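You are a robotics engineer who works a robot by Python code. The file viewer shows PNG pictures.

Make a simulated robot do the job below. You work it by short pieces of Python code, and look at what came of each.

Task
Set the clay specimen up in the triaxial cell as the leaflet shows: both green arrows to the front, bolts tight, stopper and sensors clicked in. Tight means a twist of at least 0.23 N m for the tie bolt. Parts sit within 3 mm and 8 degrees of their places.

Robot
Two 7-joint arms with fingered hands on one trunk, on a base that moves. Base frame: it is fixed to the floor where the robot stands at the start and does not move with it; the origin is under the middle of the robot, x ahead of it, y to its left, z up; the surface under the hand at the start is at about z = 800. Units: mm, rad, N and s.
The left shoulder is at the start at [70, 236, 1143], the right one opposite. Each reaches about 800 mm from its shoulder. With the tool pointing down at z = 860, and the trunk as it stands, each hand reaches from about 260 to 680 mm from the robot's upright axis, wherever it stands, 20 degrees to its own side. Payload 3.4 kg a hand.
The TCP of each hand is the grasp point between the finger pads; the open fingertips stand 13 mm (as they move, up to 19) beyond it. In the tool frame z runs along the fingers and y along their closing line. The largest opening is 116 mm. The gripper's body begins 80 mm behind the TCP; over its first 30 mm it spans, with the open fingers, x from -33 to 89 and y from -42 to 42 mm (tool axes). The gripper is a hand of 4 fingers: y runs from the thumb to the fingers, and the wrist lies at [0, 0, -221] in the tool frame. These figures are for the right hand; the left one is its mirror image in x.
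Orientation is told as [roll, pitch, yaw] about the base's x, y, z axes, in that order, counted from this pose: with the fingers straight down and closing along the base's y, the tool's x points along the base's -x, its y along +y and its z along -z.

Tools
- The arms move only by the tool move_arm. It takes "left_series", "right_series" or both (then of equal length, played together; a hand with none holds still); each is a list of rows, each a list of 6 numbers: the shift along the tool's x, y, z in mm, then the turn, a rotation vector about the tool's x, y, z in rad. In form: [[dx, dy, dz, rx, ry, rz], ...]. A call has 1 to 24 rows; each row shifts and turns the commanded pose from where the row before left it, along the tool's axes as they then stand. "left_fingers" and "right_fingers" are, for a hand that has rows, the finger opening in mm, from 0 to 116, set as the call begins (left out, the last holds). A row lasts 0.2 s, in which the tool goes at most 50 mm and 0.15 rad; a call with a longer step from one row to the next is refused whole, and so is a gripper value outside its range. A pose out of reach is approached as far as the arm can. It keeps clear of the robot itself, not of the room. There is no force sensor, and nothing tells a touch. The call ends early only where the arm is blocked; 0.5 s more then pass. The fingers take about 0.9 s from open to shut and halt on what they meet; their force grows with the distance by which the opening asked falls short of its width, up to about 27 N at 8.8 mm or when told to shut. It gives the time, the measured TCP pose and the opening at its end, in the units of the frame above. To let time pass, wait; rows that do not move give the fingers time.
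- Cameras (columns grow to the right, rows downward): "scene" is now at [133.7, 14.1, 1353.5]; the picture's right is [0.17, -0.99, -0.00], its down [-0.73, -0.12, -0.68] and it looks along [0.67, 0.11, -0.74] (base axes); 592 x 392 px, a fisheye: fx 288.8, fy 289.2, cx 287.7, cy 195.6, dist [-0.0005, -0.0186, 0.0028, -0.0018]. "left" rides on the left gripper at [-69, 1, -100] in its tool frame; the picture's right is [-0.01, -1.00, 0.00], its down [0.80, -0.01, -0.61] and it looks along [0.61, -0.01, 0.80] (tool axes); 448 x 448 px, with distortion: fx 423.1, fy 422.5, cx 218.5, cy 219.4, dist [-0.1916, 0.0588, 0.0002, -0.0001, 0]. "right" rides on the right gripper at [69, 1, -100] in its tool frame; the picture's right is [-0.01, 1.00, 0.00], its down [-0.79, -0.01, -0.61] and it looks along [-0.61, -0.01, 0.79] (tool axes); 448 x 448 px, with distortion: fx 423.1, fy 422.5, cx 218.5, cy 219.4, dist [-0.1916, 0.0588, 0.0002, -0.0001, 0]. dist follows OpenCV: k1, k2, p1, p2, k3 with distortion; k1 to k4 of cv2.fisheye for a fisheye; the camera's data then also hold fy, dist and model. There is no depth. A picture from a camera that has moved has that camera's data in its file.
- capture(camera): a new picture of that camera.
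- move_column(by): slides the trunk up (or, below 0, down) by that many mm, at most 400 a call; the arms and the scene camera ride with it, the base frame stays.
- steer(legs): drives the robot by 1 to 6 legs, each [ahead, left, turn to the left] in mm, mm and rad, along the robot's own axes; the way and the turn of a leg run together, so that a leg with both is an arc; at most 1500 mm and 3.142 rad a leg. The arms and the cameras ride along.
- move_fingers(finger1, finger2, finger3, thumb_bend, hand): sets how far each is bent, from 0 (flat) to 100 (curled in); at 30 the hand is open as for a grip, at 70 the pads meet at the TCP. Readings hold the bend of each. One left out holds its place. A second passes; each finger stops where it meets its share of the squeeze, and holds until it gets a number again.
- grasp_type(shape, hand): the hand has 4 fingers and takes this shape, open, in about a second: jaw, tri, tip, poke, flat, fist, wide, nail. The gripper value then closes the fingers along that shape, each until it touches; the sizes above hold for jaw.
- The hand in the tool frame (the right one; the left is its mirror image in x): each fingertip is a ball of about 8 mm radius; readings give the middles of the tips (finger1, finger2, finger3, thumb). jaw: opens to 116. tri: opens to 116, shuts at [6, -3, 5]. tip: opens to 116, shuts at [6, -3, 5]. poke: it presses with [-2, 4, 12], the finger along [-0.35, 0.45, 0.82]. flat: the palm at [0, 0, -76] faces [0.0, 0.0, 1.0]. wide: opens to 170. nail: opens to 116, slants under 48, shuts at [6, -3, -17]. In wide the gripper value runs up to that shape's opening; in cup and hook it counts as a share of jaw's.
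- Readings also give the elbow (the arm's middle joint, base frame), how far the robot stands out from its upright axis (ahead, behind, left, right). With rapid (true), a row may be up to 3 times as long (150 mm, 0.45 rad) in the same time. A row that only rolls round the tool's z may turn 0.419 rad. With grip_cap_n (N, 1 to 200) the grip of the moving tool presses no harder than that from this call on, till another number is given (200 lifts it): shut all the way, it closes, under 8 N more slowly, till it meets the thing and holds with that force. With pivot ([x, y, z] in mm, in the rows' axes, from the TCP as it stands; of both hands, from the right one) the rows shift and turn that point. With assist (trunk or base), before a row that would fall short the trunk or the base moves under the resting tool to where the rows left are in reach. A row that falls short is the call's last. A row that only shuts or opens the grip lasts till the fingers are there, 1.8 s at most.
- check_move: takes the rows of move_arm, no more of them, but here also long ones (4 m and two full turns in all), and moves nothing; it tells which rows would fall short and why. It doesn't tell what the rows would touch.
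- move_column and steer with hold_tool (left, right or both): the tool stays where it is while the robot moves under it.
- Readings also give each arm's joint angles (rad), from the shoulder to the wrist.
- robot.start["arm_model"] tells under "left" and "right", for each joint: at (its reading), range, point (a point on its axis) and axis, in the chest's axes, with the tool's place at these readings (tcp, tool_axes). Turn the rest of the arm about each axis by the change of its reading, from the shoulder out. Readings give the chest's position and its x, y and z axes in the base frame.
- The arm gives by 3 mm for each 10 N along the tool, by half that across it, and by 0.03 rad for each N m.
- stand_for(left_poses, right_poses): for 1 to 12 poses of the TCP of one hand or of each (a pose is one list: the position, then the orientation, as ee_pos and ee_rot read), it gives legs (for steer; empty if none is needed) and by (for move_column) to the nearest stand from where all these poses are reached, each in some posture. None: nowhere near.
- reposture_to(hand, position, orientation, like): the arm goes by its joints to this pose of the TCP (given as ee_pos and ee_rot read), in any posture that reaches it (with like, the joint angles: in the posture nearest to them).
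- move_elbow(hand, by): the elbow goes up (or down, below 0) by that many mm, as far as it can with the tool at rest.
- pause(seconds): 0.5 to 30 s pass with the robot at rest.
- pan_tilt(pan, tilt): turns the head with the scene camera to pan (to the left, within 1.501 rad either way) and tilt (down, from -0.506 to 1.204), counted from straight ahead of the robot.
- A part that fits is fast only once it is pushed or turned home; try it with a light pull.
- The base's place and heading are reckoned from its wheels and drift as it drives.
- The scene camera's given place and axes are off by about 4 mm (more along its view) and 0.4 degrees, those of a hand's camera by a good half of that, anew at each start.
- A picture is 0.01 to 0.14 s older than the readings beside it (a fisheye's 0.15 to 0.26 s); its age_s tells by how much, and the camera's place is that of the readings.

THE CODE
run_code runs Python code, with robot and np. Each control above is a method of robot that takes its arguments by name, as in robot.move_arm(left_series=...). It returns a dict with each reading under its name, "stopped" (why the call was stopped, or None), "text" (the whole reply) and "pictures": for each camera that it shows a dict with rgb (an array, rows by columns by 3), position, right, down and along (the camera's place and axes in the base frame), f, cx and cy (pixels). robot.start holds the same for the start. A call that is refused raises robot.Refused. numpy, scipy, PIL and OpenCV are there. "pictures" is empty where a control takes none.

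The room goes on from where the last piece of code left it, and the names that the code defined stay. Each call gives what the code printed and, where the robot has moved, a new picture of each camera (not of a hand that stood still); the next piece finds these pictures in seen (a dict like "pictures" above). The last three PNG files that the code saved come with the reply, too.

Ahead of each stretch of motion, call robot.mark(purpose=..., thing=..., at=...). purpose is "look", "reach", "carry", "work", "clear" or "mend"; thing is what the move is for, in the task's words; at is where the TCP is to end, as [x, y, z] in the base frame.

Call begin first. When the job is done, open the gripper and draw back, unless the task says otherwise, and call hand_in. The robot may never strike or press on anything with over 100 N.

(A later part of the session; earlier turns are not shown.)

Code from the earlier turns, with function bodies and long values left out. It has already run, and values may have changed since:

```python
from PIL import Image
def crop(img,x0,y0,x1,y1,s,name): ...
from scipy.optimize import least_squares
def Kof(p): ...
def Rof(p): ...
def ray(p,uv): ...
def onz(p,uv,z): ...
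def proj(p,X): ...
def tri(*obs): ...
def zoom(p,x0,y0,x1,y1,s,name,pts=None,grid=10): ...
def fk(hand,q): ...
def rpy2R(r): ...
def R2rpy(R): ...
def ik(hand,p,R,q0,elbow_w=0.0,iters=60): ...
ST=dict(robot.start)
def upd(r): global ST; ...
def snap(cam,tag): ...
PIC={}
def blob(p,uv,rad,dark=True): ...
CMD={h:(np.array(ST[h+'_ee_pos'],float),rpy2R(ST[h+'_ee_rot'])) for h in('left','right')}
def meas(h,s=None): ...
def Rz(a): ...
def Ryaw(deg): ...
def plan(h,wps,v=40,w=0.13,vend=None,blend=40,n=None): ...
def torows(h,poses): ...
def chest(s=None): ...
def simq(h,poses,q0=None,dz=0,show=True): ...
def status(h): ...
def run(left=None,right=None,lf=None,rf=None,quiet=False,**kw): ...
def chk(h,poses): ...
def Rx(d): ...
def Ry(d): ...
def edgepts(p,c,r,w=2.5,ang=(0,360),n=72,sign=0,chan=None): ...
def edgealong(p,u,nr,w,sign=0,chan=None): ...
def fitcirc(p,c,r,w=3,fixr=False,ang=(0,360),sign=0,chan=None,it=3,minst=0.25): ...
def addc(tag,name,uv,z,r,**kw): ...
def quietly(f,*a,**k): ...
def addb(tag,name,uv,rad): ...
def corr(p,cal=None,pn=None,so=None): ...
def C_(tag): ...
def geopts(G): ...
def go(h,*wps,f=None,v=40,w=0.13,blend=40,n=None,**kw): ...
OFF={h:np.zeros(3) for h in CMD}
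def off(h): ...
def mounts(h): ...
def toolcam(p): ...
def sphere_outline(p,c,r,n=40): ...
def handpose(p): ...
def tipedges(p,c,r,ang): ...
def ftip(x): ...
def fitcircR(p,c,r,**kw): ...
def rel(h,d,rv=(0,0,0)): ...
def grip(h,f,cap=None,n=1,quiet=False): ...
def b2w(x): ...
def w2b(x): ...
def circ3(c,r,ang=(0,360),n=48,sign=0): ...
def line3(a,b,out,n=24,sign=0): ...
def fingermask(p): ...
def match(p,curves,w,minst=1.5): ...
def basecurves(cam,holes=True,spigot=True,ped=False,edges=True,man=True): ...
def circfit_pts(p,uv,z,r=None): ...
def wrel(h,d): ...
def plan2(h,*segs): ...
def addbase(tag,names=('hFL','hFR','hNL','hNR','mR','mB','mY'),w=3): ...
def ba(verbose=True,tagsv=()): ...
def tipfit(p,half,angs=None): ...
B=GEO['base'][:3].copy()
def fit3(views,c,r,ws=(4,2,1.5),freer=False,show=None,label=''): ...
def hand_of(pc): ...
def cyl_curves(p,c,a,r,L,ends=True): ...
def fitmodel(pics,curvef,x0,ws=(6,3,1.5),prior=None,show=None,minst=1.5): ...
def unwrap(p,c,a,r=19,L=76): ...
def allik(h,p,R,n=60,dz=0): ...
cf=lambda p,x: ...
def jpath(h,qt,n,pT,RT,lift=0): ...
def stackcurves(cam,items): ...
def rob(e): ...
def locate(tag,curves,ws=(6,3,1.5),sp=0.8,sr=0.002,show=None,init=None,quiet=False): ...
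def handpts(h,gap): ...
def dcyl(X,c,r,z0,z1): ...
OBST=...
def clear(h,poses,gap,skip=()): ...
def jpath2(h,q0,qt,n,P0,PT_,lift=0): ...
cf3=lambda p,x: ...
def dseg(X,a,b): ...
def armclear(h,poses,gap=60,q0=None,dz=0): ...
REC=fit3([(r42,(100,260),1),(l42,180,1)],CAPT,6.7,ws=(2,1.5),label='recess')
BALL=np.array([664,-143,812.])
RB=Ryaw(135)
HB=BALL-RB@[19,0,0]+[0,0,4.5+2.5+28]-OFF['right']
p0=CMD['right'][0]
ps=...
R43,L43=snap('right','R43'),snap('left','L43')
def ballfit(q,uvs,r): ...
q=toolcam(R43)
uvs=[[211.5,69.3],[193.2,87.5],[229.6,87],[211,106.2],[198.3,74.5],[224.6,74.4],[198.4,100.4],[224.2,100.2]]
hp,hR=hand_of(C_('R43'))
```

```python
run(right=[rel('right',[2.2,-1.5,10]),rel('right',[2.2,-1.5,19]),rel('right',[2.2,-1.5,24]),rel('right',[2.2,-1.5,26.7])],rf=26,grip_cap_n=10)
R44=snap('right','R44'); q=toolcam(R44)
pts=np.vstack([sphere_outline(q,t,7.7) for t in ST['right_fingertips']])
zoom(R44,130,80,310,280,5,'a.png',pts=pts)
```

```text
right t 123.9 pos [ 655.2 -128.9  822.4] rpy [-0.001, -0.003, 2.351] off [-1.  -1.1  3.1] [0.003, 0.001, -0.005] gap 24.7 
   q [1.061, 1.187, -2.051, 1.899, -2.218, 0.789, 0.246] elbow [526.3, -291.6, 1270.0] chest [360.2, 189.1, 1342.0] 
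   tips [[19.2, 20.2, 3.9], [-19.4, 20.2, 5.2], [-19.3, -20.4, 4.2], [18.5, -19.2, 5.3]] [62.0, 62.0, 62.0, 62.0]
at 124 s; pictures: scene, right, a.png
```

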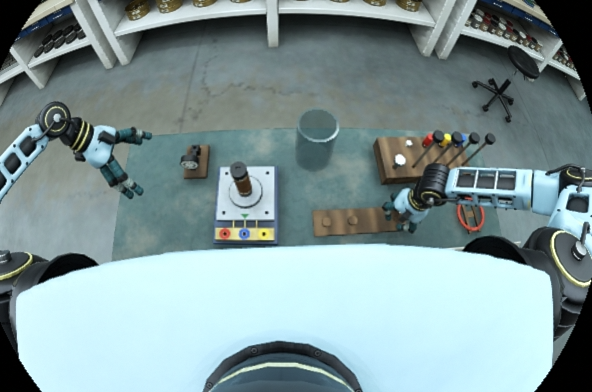

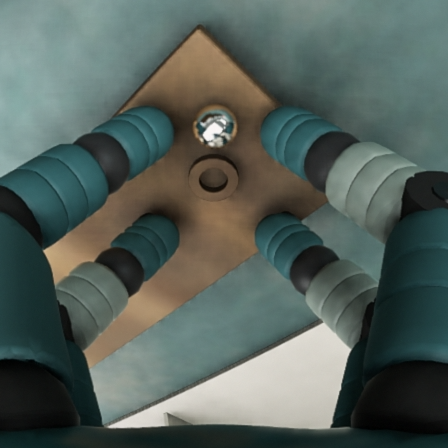

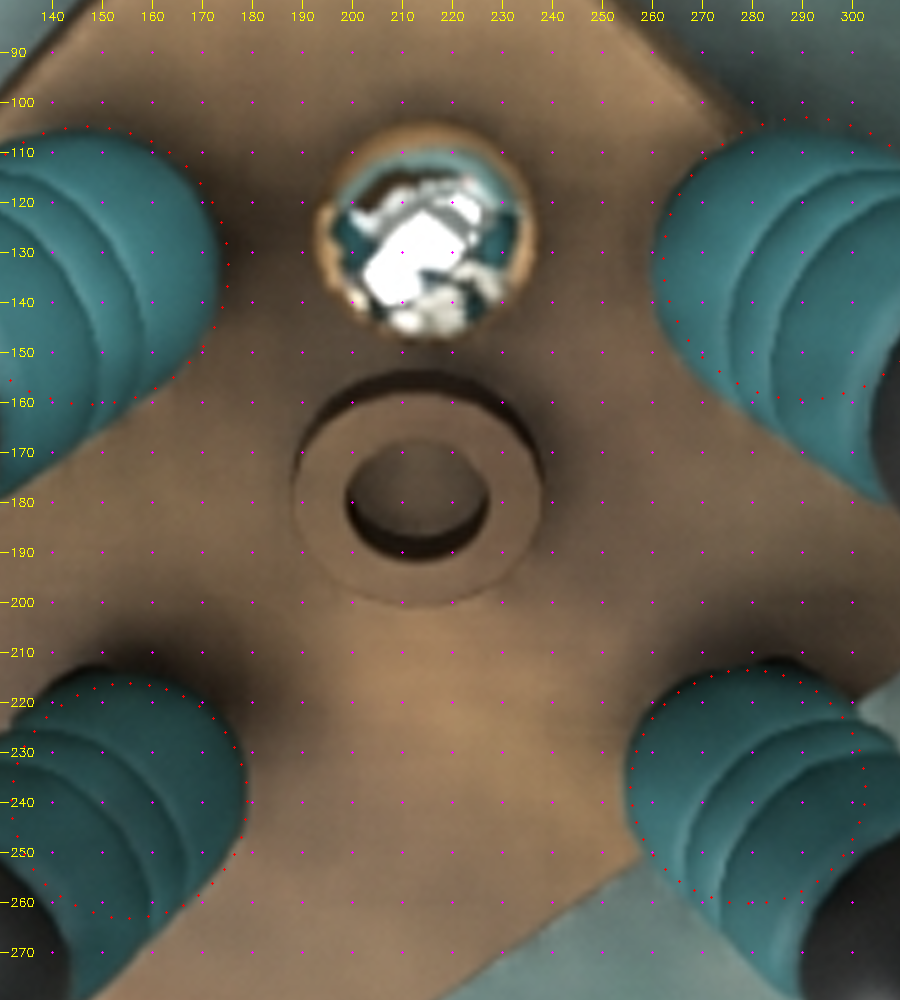

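```python
uv44=[[214.7,103.8],[192.6,126],[236.8,126],[214.5,147.6],[199,110.3],[230.4,110.3],[199.2,141.3],[230,141.3]]
for r_ in (5.9,6,6.1): print(r_,ballfit(q,uv44,r_),ballfit(toolcam(R43),uvs,r_))
for uv in ([[148,105.5],[174,132],[166,113],[166,152]],[[288,106.3],[260.3,133],[268,114.5],[268.3,152]]): print('tip',ballfit(q,uv,7.7))
print('ring',[ (z,fitcirc(q,onz(q,[213,179.5],z),7.8,w=3,sign=0)[:2]) for z in (11,12,13)])
```

```text
5.9 [21.2 -0.5  3.4] [22.1 -1.6 31. ]
6 [20.3 -0.5  5.2] [21.3 -1.7 33.2]
6.1 [19.5 -0.5  7. ] [20.5 -1.7 35.5]
tip [ 17.  -19.9   8.5]
tip [15.8 20.4  9.9]
ring [(11, (array([-0.8, -1.3, 11. ]), np.float64(7.755338698681686))), (12, (array([-1.4, -1.3, 12. ]), np.float64(7.823213754578869))), (13, (array([-2. , -1.3, 13. ]), np.float64(7.89108266107736)))]
at 124 s; pictures: none, as the robot has not moved
```

```python
run(right=[rel('right',[0.8,-0.6,0])],quiet=True)
grip('right',0,cap=4)
R45=snap('right','R45')
run(right=[wrel('right',[0,0,4]),wrel('right',[0,0,10])])
R46=snap('right','R46')
a=zoom(R45,140,80,300,280,3.5,'a.png'); b=zoom(R46,140,80,300,280,3.5,'a.png'); Image.fromarray(np.hstack([a,b])).save('a.png')
```

```text
right t 125.7 pos [ 654.3 -130.3  822. ] rpy [-0.001, -0.003, 2.352] off [-2.9 -2.4  2.7] [0.003, 0.001, -0.004] gap 6.1 
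   q [1.065, 1.187, -2.051, 1.895, -2.211, 0.791, 0.239] elbow [528.3, -294.0, 1273.9] chest [359.7, 189.1, 1342.0] 
   tips [[19.2, 13.2, 4.5], [-18.4, 12.7, 6.1], [-19.2, -10.5, 4.8], [18.6, -11.4, 4.8]] [67.0, 67.0, 69.0, 68.0] 
right t 126.8 pos [ 655.5 -130.2  830.9] rpy [-0.002, -0.003, 2.351] off [-1.7 -2.3  1.6] [0.004, 0.001, -0.005] gap 1.9 
   q [1.079, 1.211, -2.044, 1.929, -2.208, 0.81, 0.232] elbow [524.4, -293.9, 1274.1] chest [360.3, 189.0, 1342.0] 
   tips [[18.7, 7.3, 3.0], [-18.7, 7.2, 4.1], [-18.4, -5.5, 3.8], [19.0, -6.8, 4.3]] [71.0, 71.0, 71.0, 69.0]
at 127 s; pictures: scene, right, a.png
```

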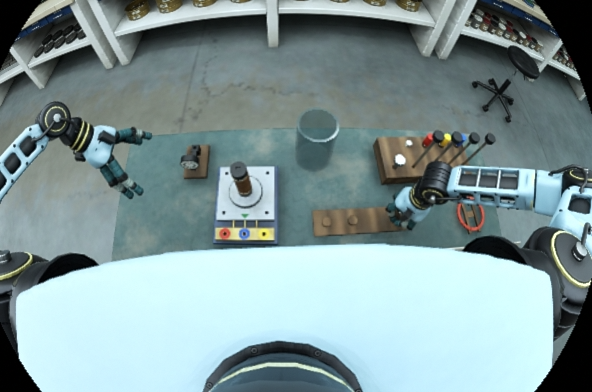

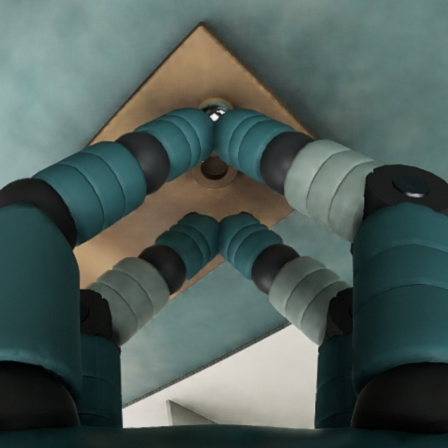

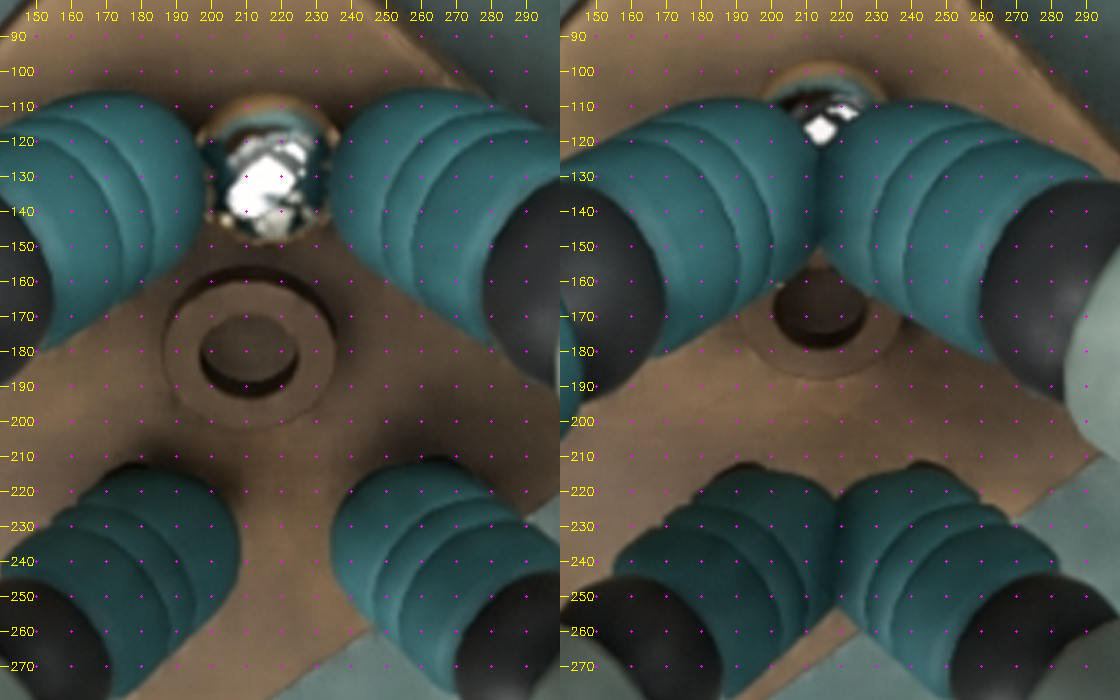

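```python
robot.mark(purpose='mend',thing='ball',at=[655,-130,841])
run(right=[wrel('right',[0,0,4]),wrel('right',[0,0,10])])
R47=snap('right','R47')
a=zoom(R46,140,60,300,260,3.5,'a.png'); b=zoom(R47,140,60,300,260,3.5,'a.png'); Image.fromarray(np.hstack([a,b])).save('a.png')
```

```text
right t 127.7 pos [ 655.7 -130.   841. ] rpy [-0.001, -0.003, 2.352] off [-1.5 -2.1  1.7] [0.003, 0.001, -0.004] gap 0.0 
   q [1.093, 1.237, -2.035, 1.962, -2.199, 0.834, 0.222] elbow [522.4, -299.2, 1281.1] chest [360.1, 189.0, 1342.0] 
   tips [[18.6, 7.1, 4.1], [-19.9, 6.1, 5.1], [-18.8, -5.6, 5.8], [18.9, -6.0, 4.8]] [71.0, 71.0, 71.0, 70.0]
at 128 s; pictures: scene, right, a.png
```

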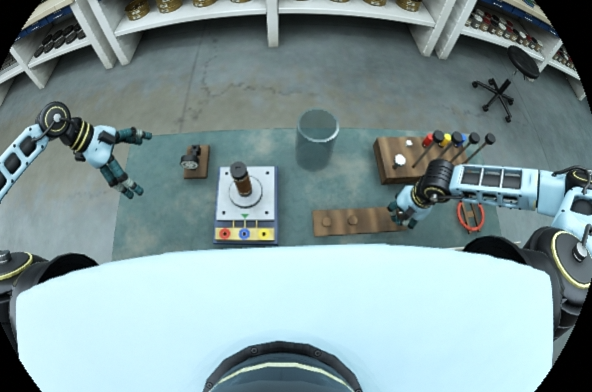

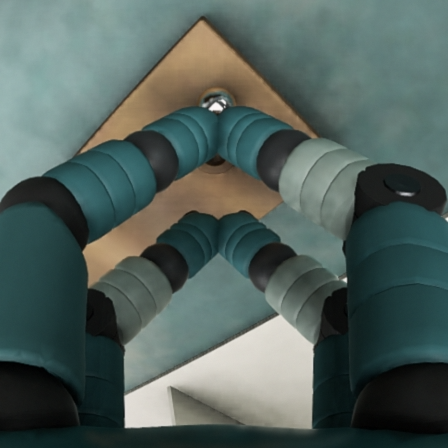

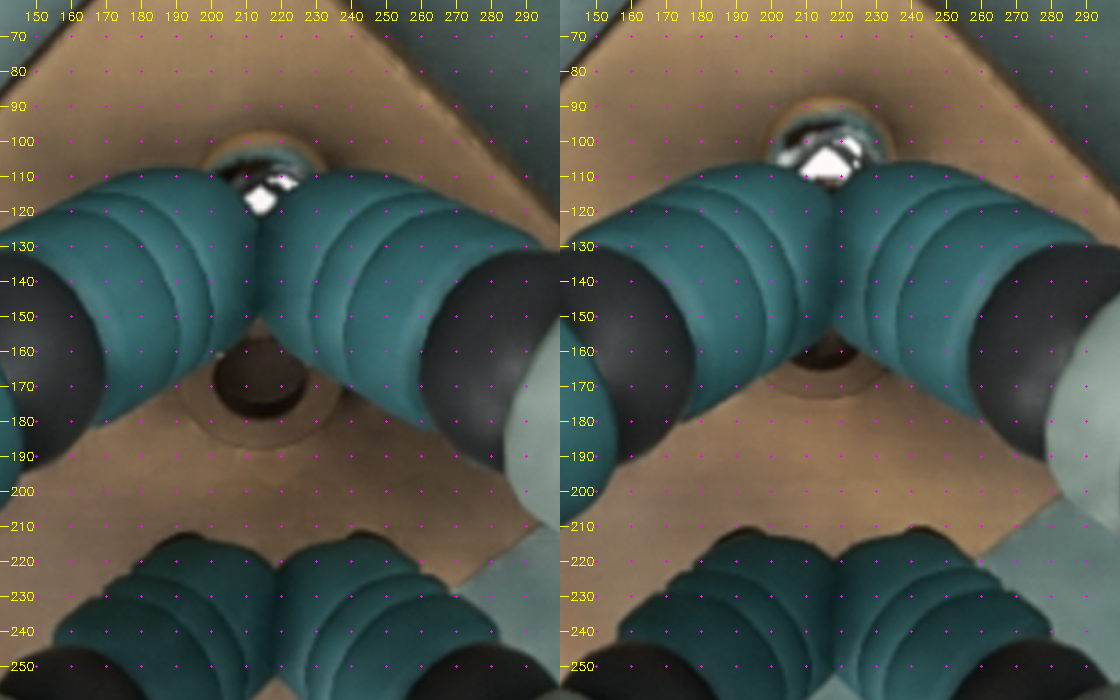

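```python
armclear('right',[CMD['right']],116)
r=upd(robot.grasp_type(shape='nail',hand='right'))
grip('right',22,cap=20)
R48,L48=snap('right','R48'),snap('left','L48'); q=toolcam(R48)
pts=np.vstack([sphere_outline(q,t,7.7) for t in ST['right_fingertips']])
zoom(R48,110,70,330,330,4,'a.png',pts=pts); zoom(L48,130,240,220,330,10,'b.png')
```

```text
right leaflet clearance (25, 'hand', 0) max ik err 0.0 end q [1.09, 1.22, -2.03, 1.94, -2.19, 0.84, 0.22] elbow [ 523. -296. 1276.]
right t 130.8 pos [ 655.8 -130.   841.1] rpy [-0.001, -0.003, 2.351] off [-1.4 -2.1  1.8] [0.003, 0.001, -0.005] gap 21.8 
   q [1.094, 1.237, -2.035, 1.962, -2.199, 0.834, 0.222] elbow [522.4, -299.2, 1281.1] chest [360.2, 189.0, 1342.0] 
   tips [[19.1, 18.5, -17.4], [-18.8, 19.3, -17.3], [-19.7, -18.5, -16.8], [19.1, -19.7, -16.8]] [68.0, 67.0, 67.0, 48.0]
at 131 s; pictures: scene, right, a.png, b.png
```

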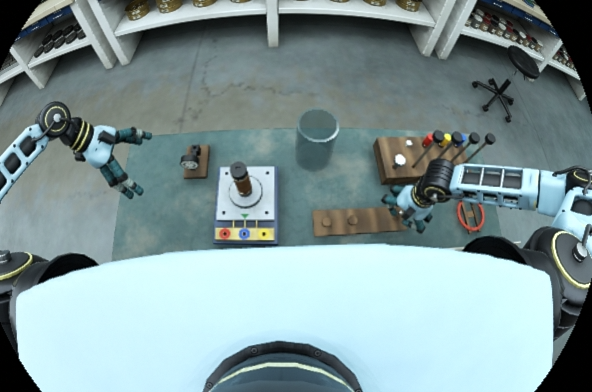

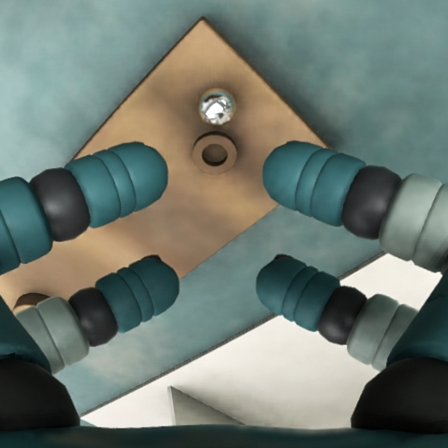

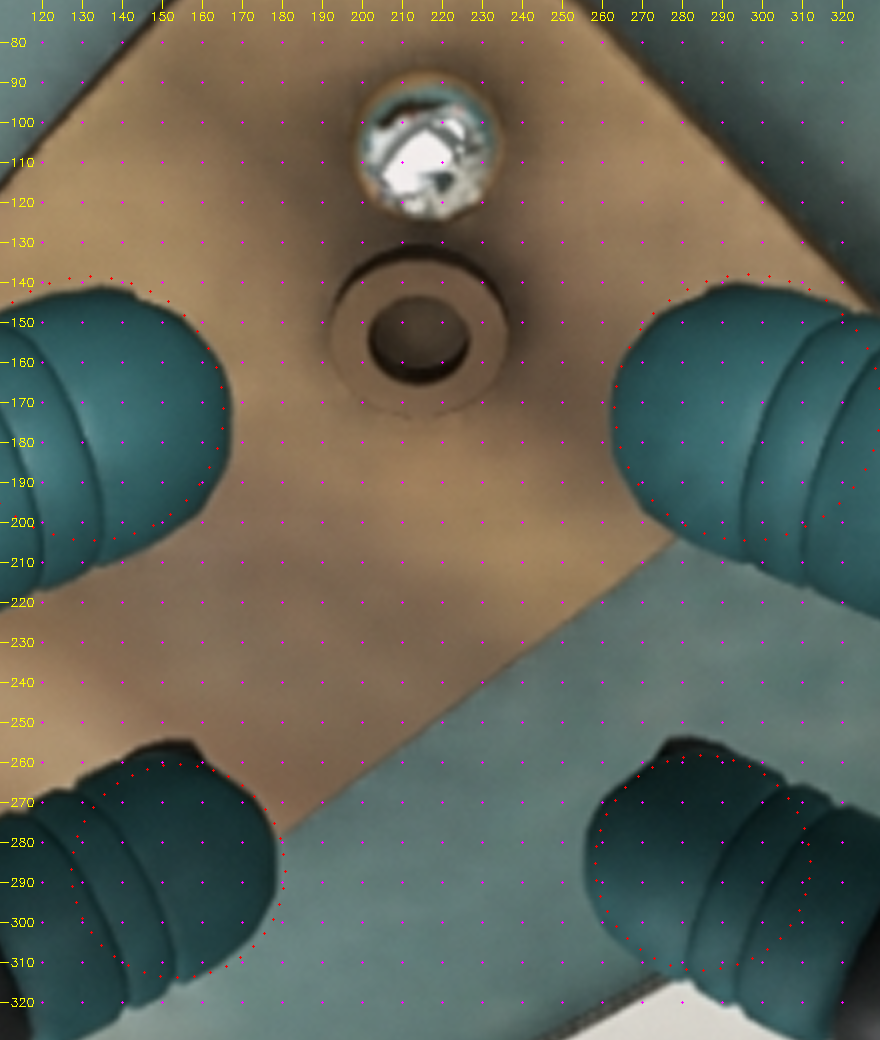

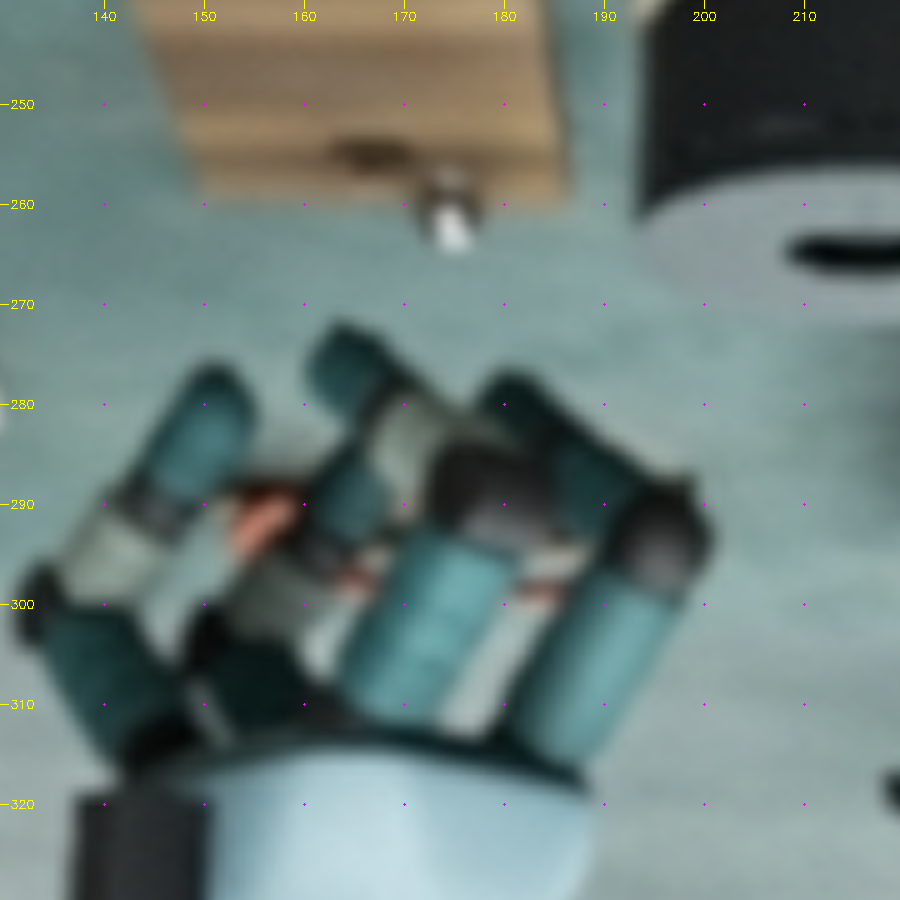

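```python
def onx(q,uv,x): d=ray(q,uv)[0]; return q['position']+d*(x-q['position'][0])/d[0]
for x in (-19,-16,-15): print(x,onx(q,[157.5,254.6],x),onx(q,[159.7,258.5],x),onx(q,[277.3,254.2],x),onx(q,[274.3,258.5],x))
print('pads',onx(q,[152,287],-19),onx(q,[283,284.5],-19),onx(q,[134,175],18.5),onx(q,[295.5,174],18.5))
uv48=[[216.5,87],[198.2,106],[235,105.5],[216.5,125],[203.3,92.8],[229.7,92.6],[203.5,119.3],[229.6,119]]
for r_ in (5.9,6,6.1): print(r_,ballfit(q,uv48,r_))
zoom(PIC['R24'],195,170,245,230,16,'a.png'); zoom(PIC['L40'],175,240,255,290,13,'b.png'); zoom(R48,120,240,320,300,6,'c.png')
```

```text
-19 [-19.  -18.9  -3.4] [-19.  -18.   -5.3] [-19.   18.6  -3.7] [-19.   17.4  -5.7]
-16 [-16.  -18.2  -6.8] [-16.  -17.4  -8.5] [-16.   17.9  -7.1] [-16.   16.8  -9. ]
-15 [-15.  -18.   -7.9] [-15.  -17.2  -9.6] [-15.   17.7  -8.2] [-15.   16.6 -10. ]
pads [-19.  -19.  -17.4] [-19.   18.8 -16.8] [ 18.5 -19.3 -17.3] [ 18.5  18.4 -17.5]
5.9 [17.9  0.  25.5]
6 [17.  -0.  27.6]
6.1 [16.1 -0.  29.8]
at 131 s; pictures: a.png, b.png, c.png
```

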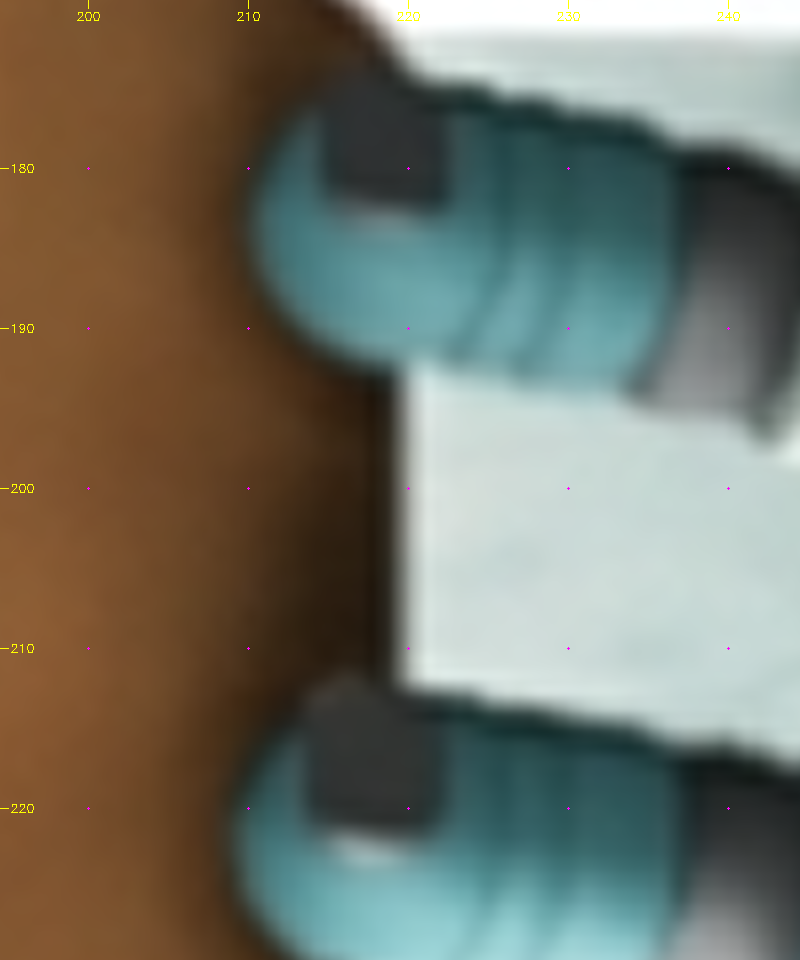

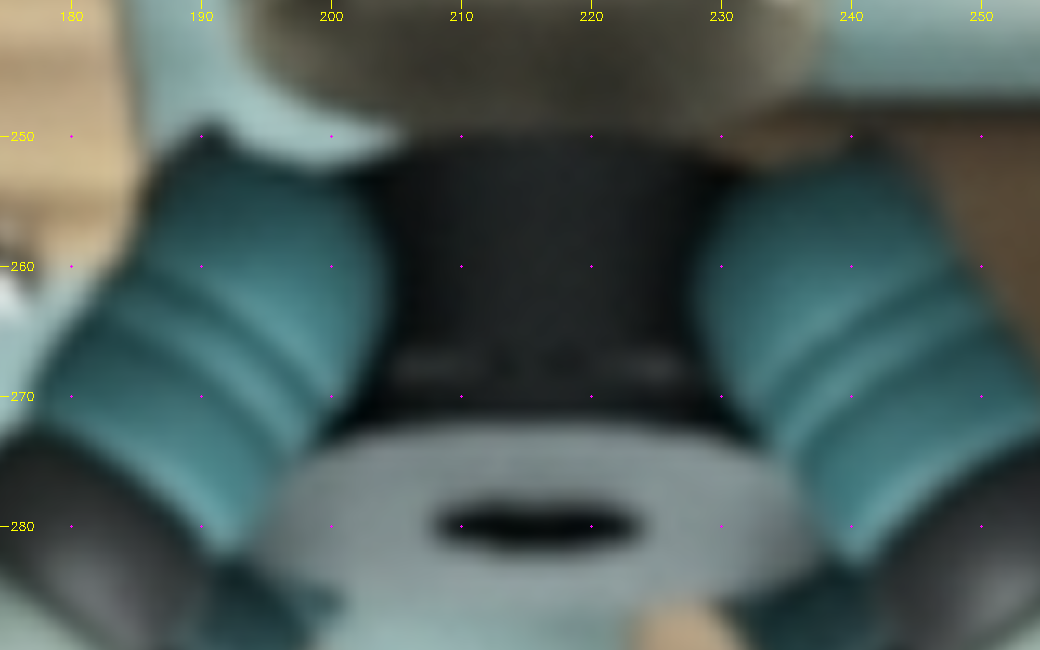

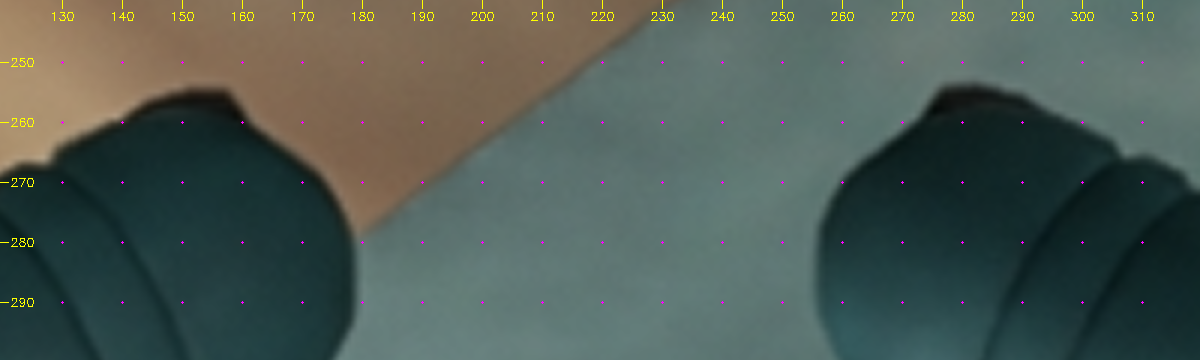

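```python
robot.mark(purpose='reach',thing='ball',at=[655,-129,799])
run(right=[rel('right',[-1.2,0.1,14]),rel('right',[-1.2,0.1,29]),rel('right',[-1.2,0.1,38]),rel('right',[-1.2,0.1,42])])
R49=snap('right','R49'); q=toolcam(R49)
zoom(R49,130,110,310,250,6,'a.png')
```

```text
right t 132.0 pos [ 653.3 -129.   800.3] rpy [-0.001, -0.003, 2.352] off [-3.  -1.9  3. ] [0.003, 0.001, -0.004] gap 21.8 
   q [1.049, 1.124, -2.091, 1.824, -2.231, 0.735, 0.276] elbow [537.5, -284.7, 1258.7] chest [360.9, 187.7, 1340.4] 
   tips [[19.1, 18.5, -17.4], [-18.8, 19.3, -17.3], [-19.7, -18.5, -16.8], [19.1, -19.7, -16.8]] [67.0, 67.0, 67.0, 48.0]
at 132 s; pictures: scene, right, a.png
```

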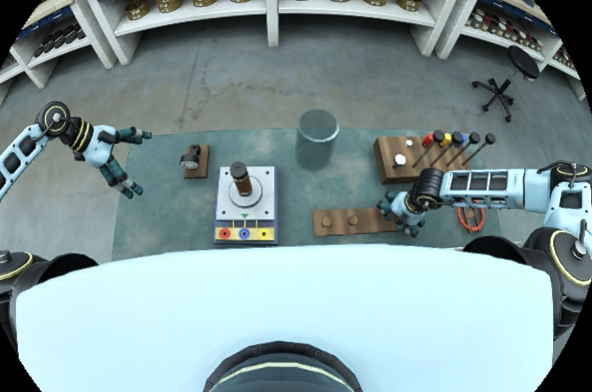

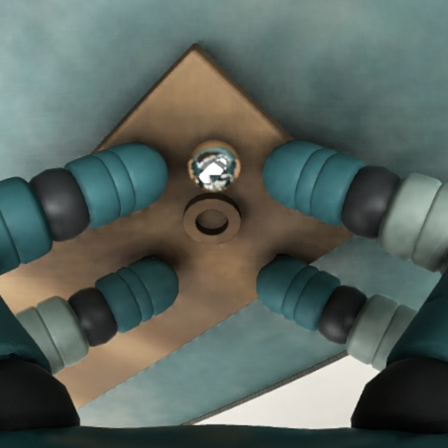

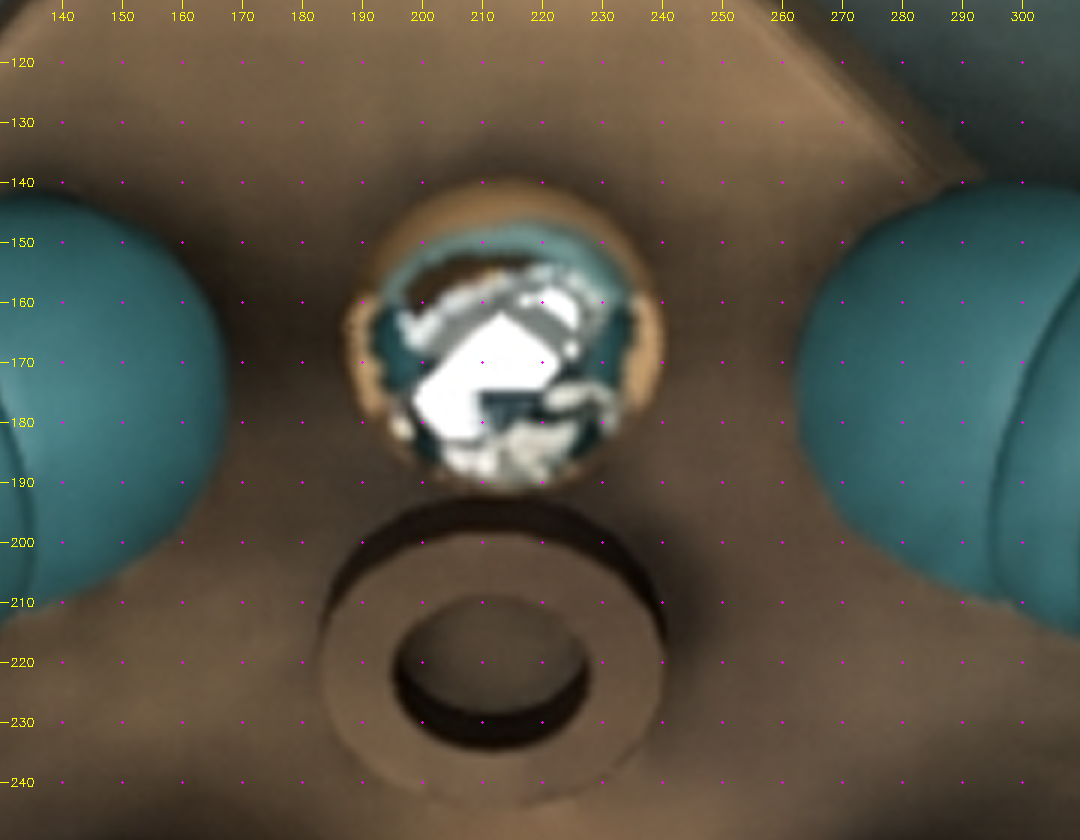

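```python
uv49=[[214,139.4],[187.4,166],[240.5,166],[214,192.2],[195.2,147.2],[232.7,147.2],[195.3,184.5],[232.5,184.5]]
for r_ in (5.9,6,6.1): print(r_,ballfit(q,uv49,r_))
print('ring',[ (z,fitcirc(q,onz(q,[211.7,222],z),7.8,w=3,sign=0)[:2]) for z in (-12,-11,-10)])
q8=toolcam(R48); print('ring before',[ (z,fitcirc(q8,onz(q8,[214.2,154],z),7.8,w=3,sign=0)[:2]) for z in (30,31)])
for pp in (R48,R49): print(edgealong(pp,np.array([[134,141.5],[295,140.5],[154,254.6],[280,254]]),np.array([[0,1.]]*4),3)[0].round(2).tolist())
```

```text
5.9 [ 21.9  -0.6 -19.4]
6 [ 21.1  -0.6 -18. ]
6.1 [ 20.2  -0.6 -16.6]
ring [(-12, (array([  0.2,  -1.6, -12. ]), np.float64(7.713213823556009))), (-11, (array([ -0.5,  -1.6, -11. ]), np.float64(7.799144310353999))), (-10, (array([ -1.3,  -1.6, -10. ]), np.float64(7.8850724761848285)))]
ring before [(30, (array([-2.4, -1.1, 30. ]), np.float64(7.944024284954417))), (31, (array([-2.9, -1.1, 31. ]), np.float64(8.004666625296213)))]
[[134.0, 140.99], [295.0, 140.14], [154.0, 254.45], [280.0, 253.72]]
[[295.0, 140.93], [154.0, 253.87], [280.0, 253.09]]
at 132 s; pictures: none, as the robot has not moved
```

```python
grip('right',0,cap=5)
R50=snap('right','R50')
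run(right=[wrel('right',[0,0,8]),wrel('right',[0,0,16])])
R51=snap('right','R51')
a=zoom(R50,140,90,300,300,3.5,'a.png'); b=zoom(R51,140,90,300,300,3.5,'a.png'); Image.fromarray(np.hstack([a,b])).save('a.png')
```

```text
right t 133.0 pos [ 653.1 -128.8  800.5] rpy [-0.001, -0.001, 2.351] off [-3.2 -1.7  3.2] [0.001, -0.0, -0.005] gap 5.3 
   q [1.049, 1.126, -2.091, 1.826, -2.234, 0.735, 0.278] elbow [537.5, -284.7, 1258.7] chest [360.6, 187.9, 1340.3] 
   tips [[19.1, 13.6, -16.7], [-19.4, 8.4, -17.1], [-18.7, -8.2, -17.4], [19.1, -12.3, -17.0]] [72.0, 74.0, 74.0, 48.0] 
right t 133.9 pos [ 653.9 -129.1  814.9] rpy [-0.002, -0.003, 2.351] off [-2.4 -2.   1.6] [0.004, 0.001, -0.005] gap 4.6 
   q [1.075, 1.164, -2.08, 1.88, -2.224, 0.77, 0.264] elbow [531.9, -290.8, 1266.2] chest [360.7, 187.6, 1340.3] 
   tips [[18.9, 12.5, -16.8], [-18.6, 5.4, -19.4], [-19.3, -6.6, -18.4], [19.1, -12.3, -17.0]] [73.0, 76.0, 76.0, 48.0]
at 134 s; pictures: scene, right, a.png
```

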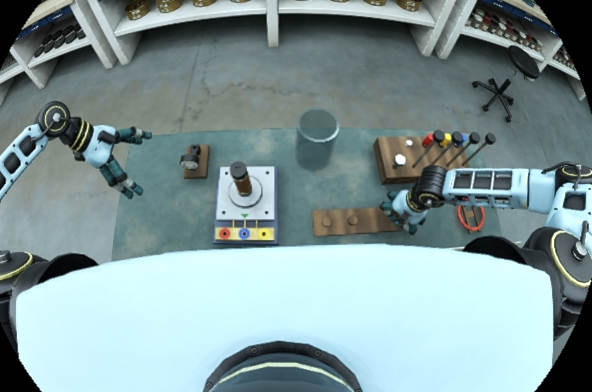

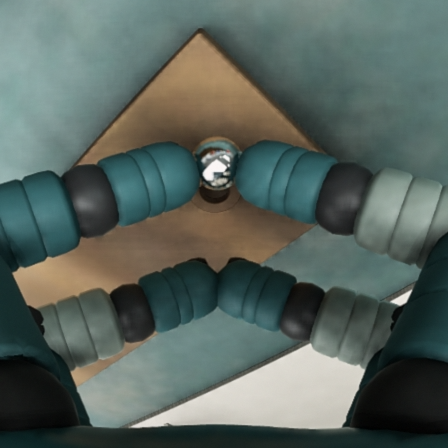

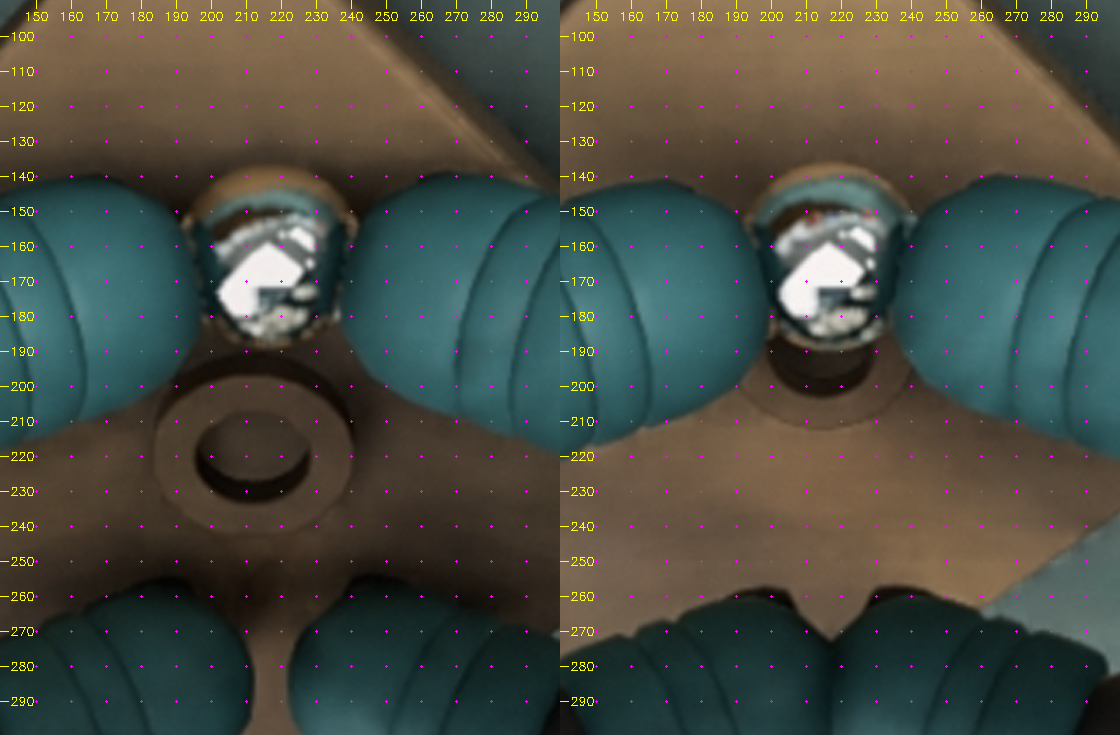

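```python
BT=np.array([19.0,0,-13.5]); OC=np.array([-2.7,-2.4,1.2])
HOV=np.r_[REC[:2],965.3+8+6]-RB@BT-OC
p0=CMD['right'][0]
ps=plan2('right',([p0+[5,15,95],np.r_[HOV[:2]-[20,100],992],HOV+[0,0,22],HOV],dict(v=44,blend=20)))
print(len(ps),HOV); clear('right',[(p+[0,0,20],R) for p,R in ps],10); armclear('right',ps,10)
robot.mark(purpose='carry',thing='ball',at=[731,288,959])
run(right=ps)
R52,L52=snap('right','R52'),snap('left','L52')
zoom(R52,140,70,300,260,5,'a.png'); zoom(L52,170,230,260,320,9,'b.png')
```

```text
14 [733.4 290.3 964.6]
clearance {'stack': (5, 13), 'table': (42, 0), 'bolts': (45, 0)}
right leaflet clearance (50, 'hand', 0) max ik err 0.0 end q [1.25, -0.07, -1.73, 1.37, -1.86, 1.38, 0.7] elbow [ 681.   -3. 1252.]
right t 138.0 pos [731.5 288.8 964.4] rpy [-0.001, -0.003, 2.351] off [-1.9 -1.5 -0.2] [0.003, 0.001, -0.005] gap 0.0 
   q [1.243, -0.045, -1.721, 1.419, -1.88, 1.391, 0.726] elbow [681.4, -11.4, 1252.6] chest [361.4, 191.2, 1342.1] 
   tips [[18.4, 5.5, -17.4], [-19.3, 6.6, -17.0], [-18.9, -6.2, -16.9], [18.2, -5.8, -16.5]] [76.0, 76.0, 76.0, 55.0]
at 138 s; pictures: scene, right, a.png, b.png
```

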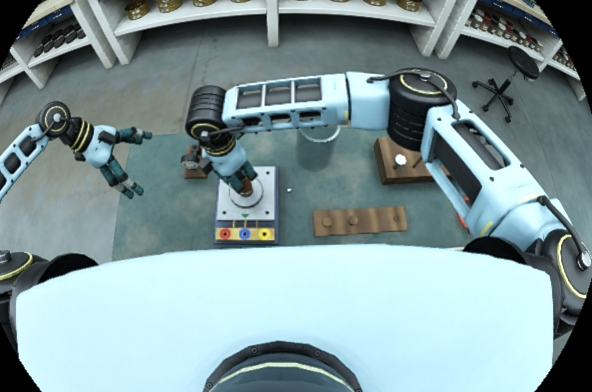

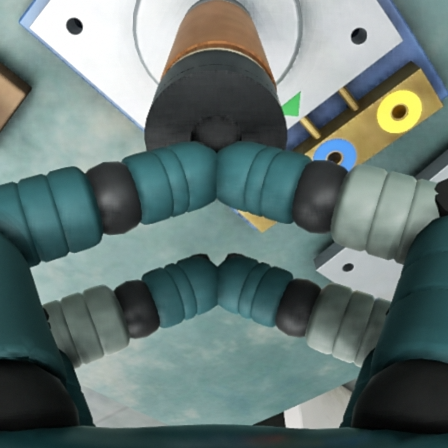

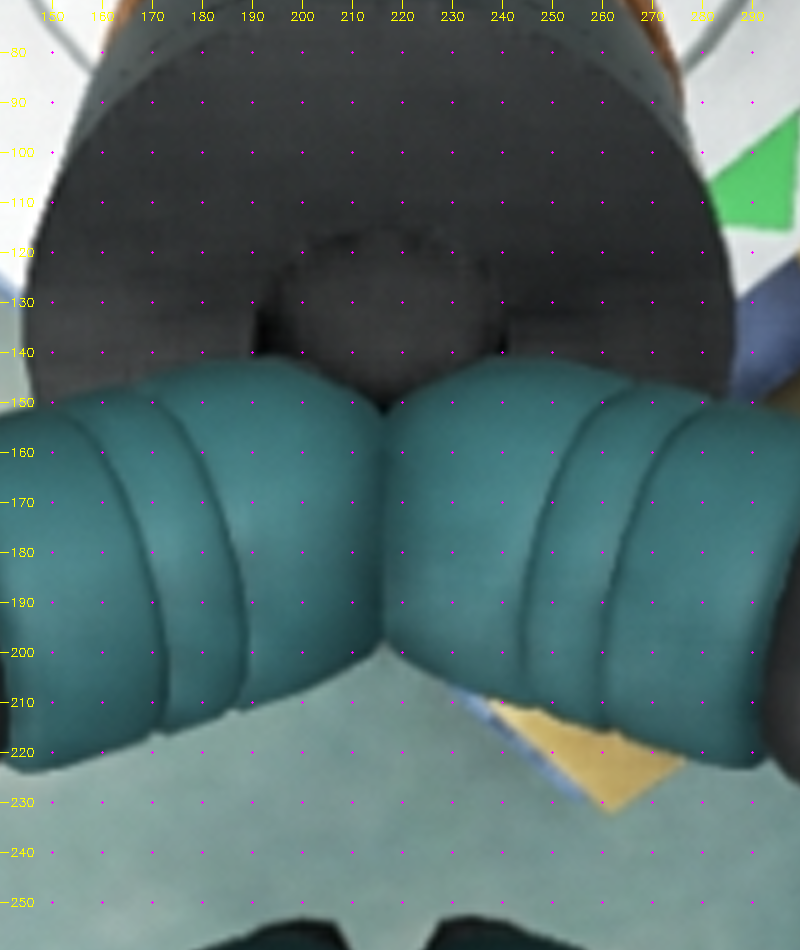

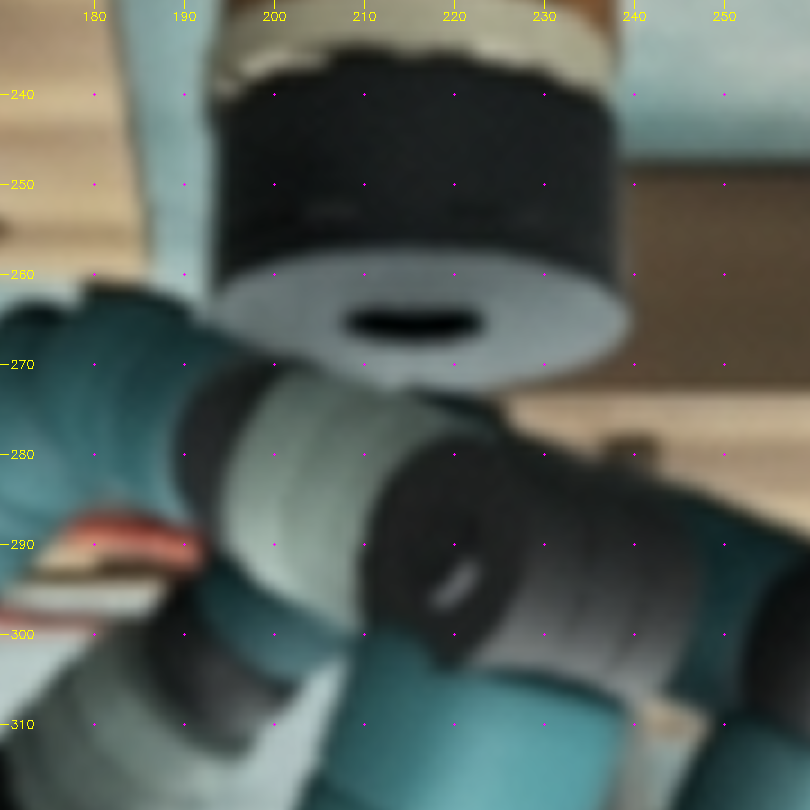

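```python
Sa=seen['scene']; S53,L53=snap('scene','S53'),snap('left','L53')
a=zoom(Sa,265,165,315,215,10,'a.png'); b=zoom(S53,265,165,315,215,10,'a.png'); Image.fromarray(np.hstack([a,b])).save('a.png')
s53=locate('S53',basecurves(S53['position'],spigot=False),ws=(2,1.5)); print(onz(s53,blob(S53,[289,189.5],3,dark=False),806.5))
zoom(L53,0,0,448,448,2.2,'b.png',grid=0)
```

```text
S53 located: pn [-0.24, -0.12, 0.08] [-0.2  1.2 -0.7] inliers 162 / 165 rms 0.18
[752.5 160.  806.5]
at 138 s; pictures: a.png, b.png
```

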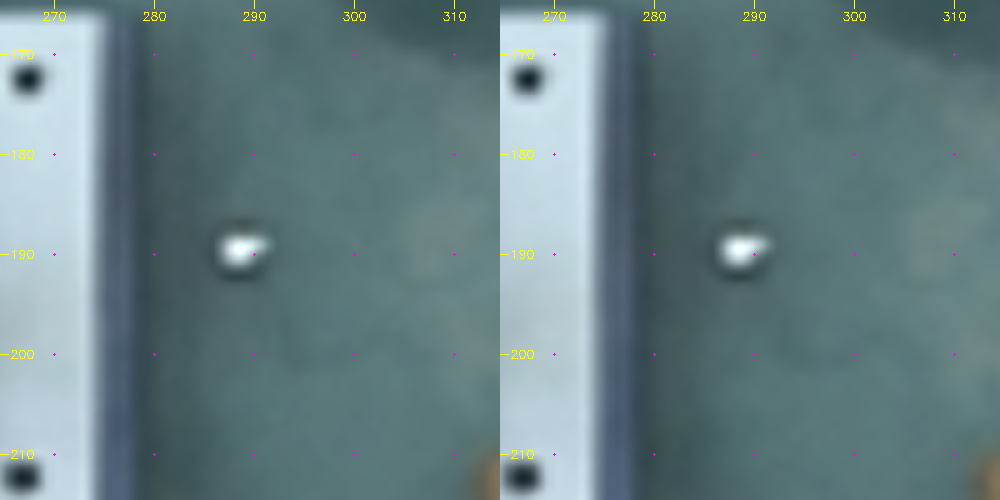

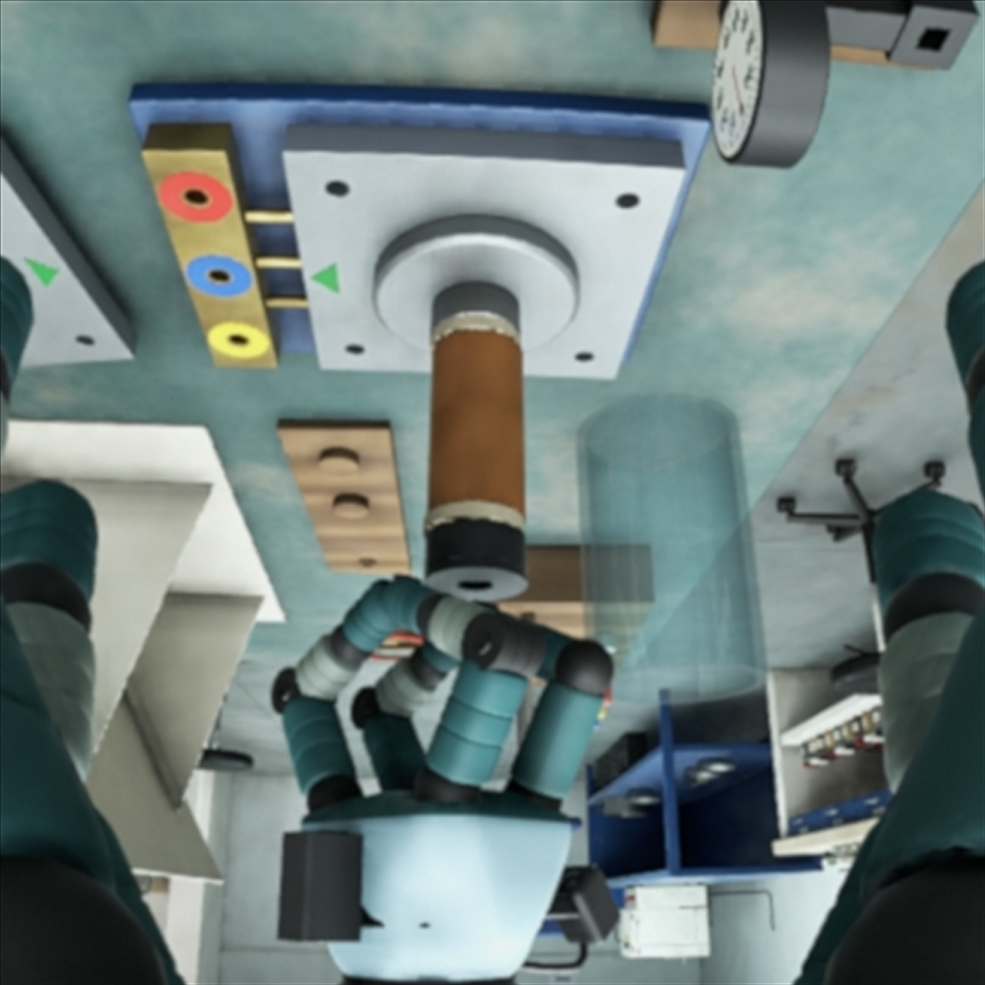

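```python
s3=C_('S3'); r1=C_('R1'); s2=C_('S2')
print(tri((s3,[318.3,125.5]),(r1,[368.3,204.5]),(s2,[357.5,256])))
def tubecv(p,x):
    c=np.array([x[0],x[1],(800.5+x[2])/2]); return cyl_curves(p,c,[0,0,1],x[3],x[2]-800.5,ends=False)+[circ3([x[0],x[1],x[2]],x[3],n=40)]
TB=fitmodel([r1,s3,C_('L4')],tubecv,[848,85,975,50],ws=(5,3,1.5),prior=[10,10,10,3],show='a.png',minst=0.7)
zoom(PIC['L4'],250,170,360,330,6,'b.png'); zoom(PIC['R1'],310,125,410,240,8,'c.png')
```

```text
(array([853.7,  83.6, 960.2]), [0.9, 0.1, 0.8])
fit [850.884, 82.423, 965.329, 47.681] med 0.31 [71, 58, 37]
at 138 s; pictures: a.png, b.png, c.png
```

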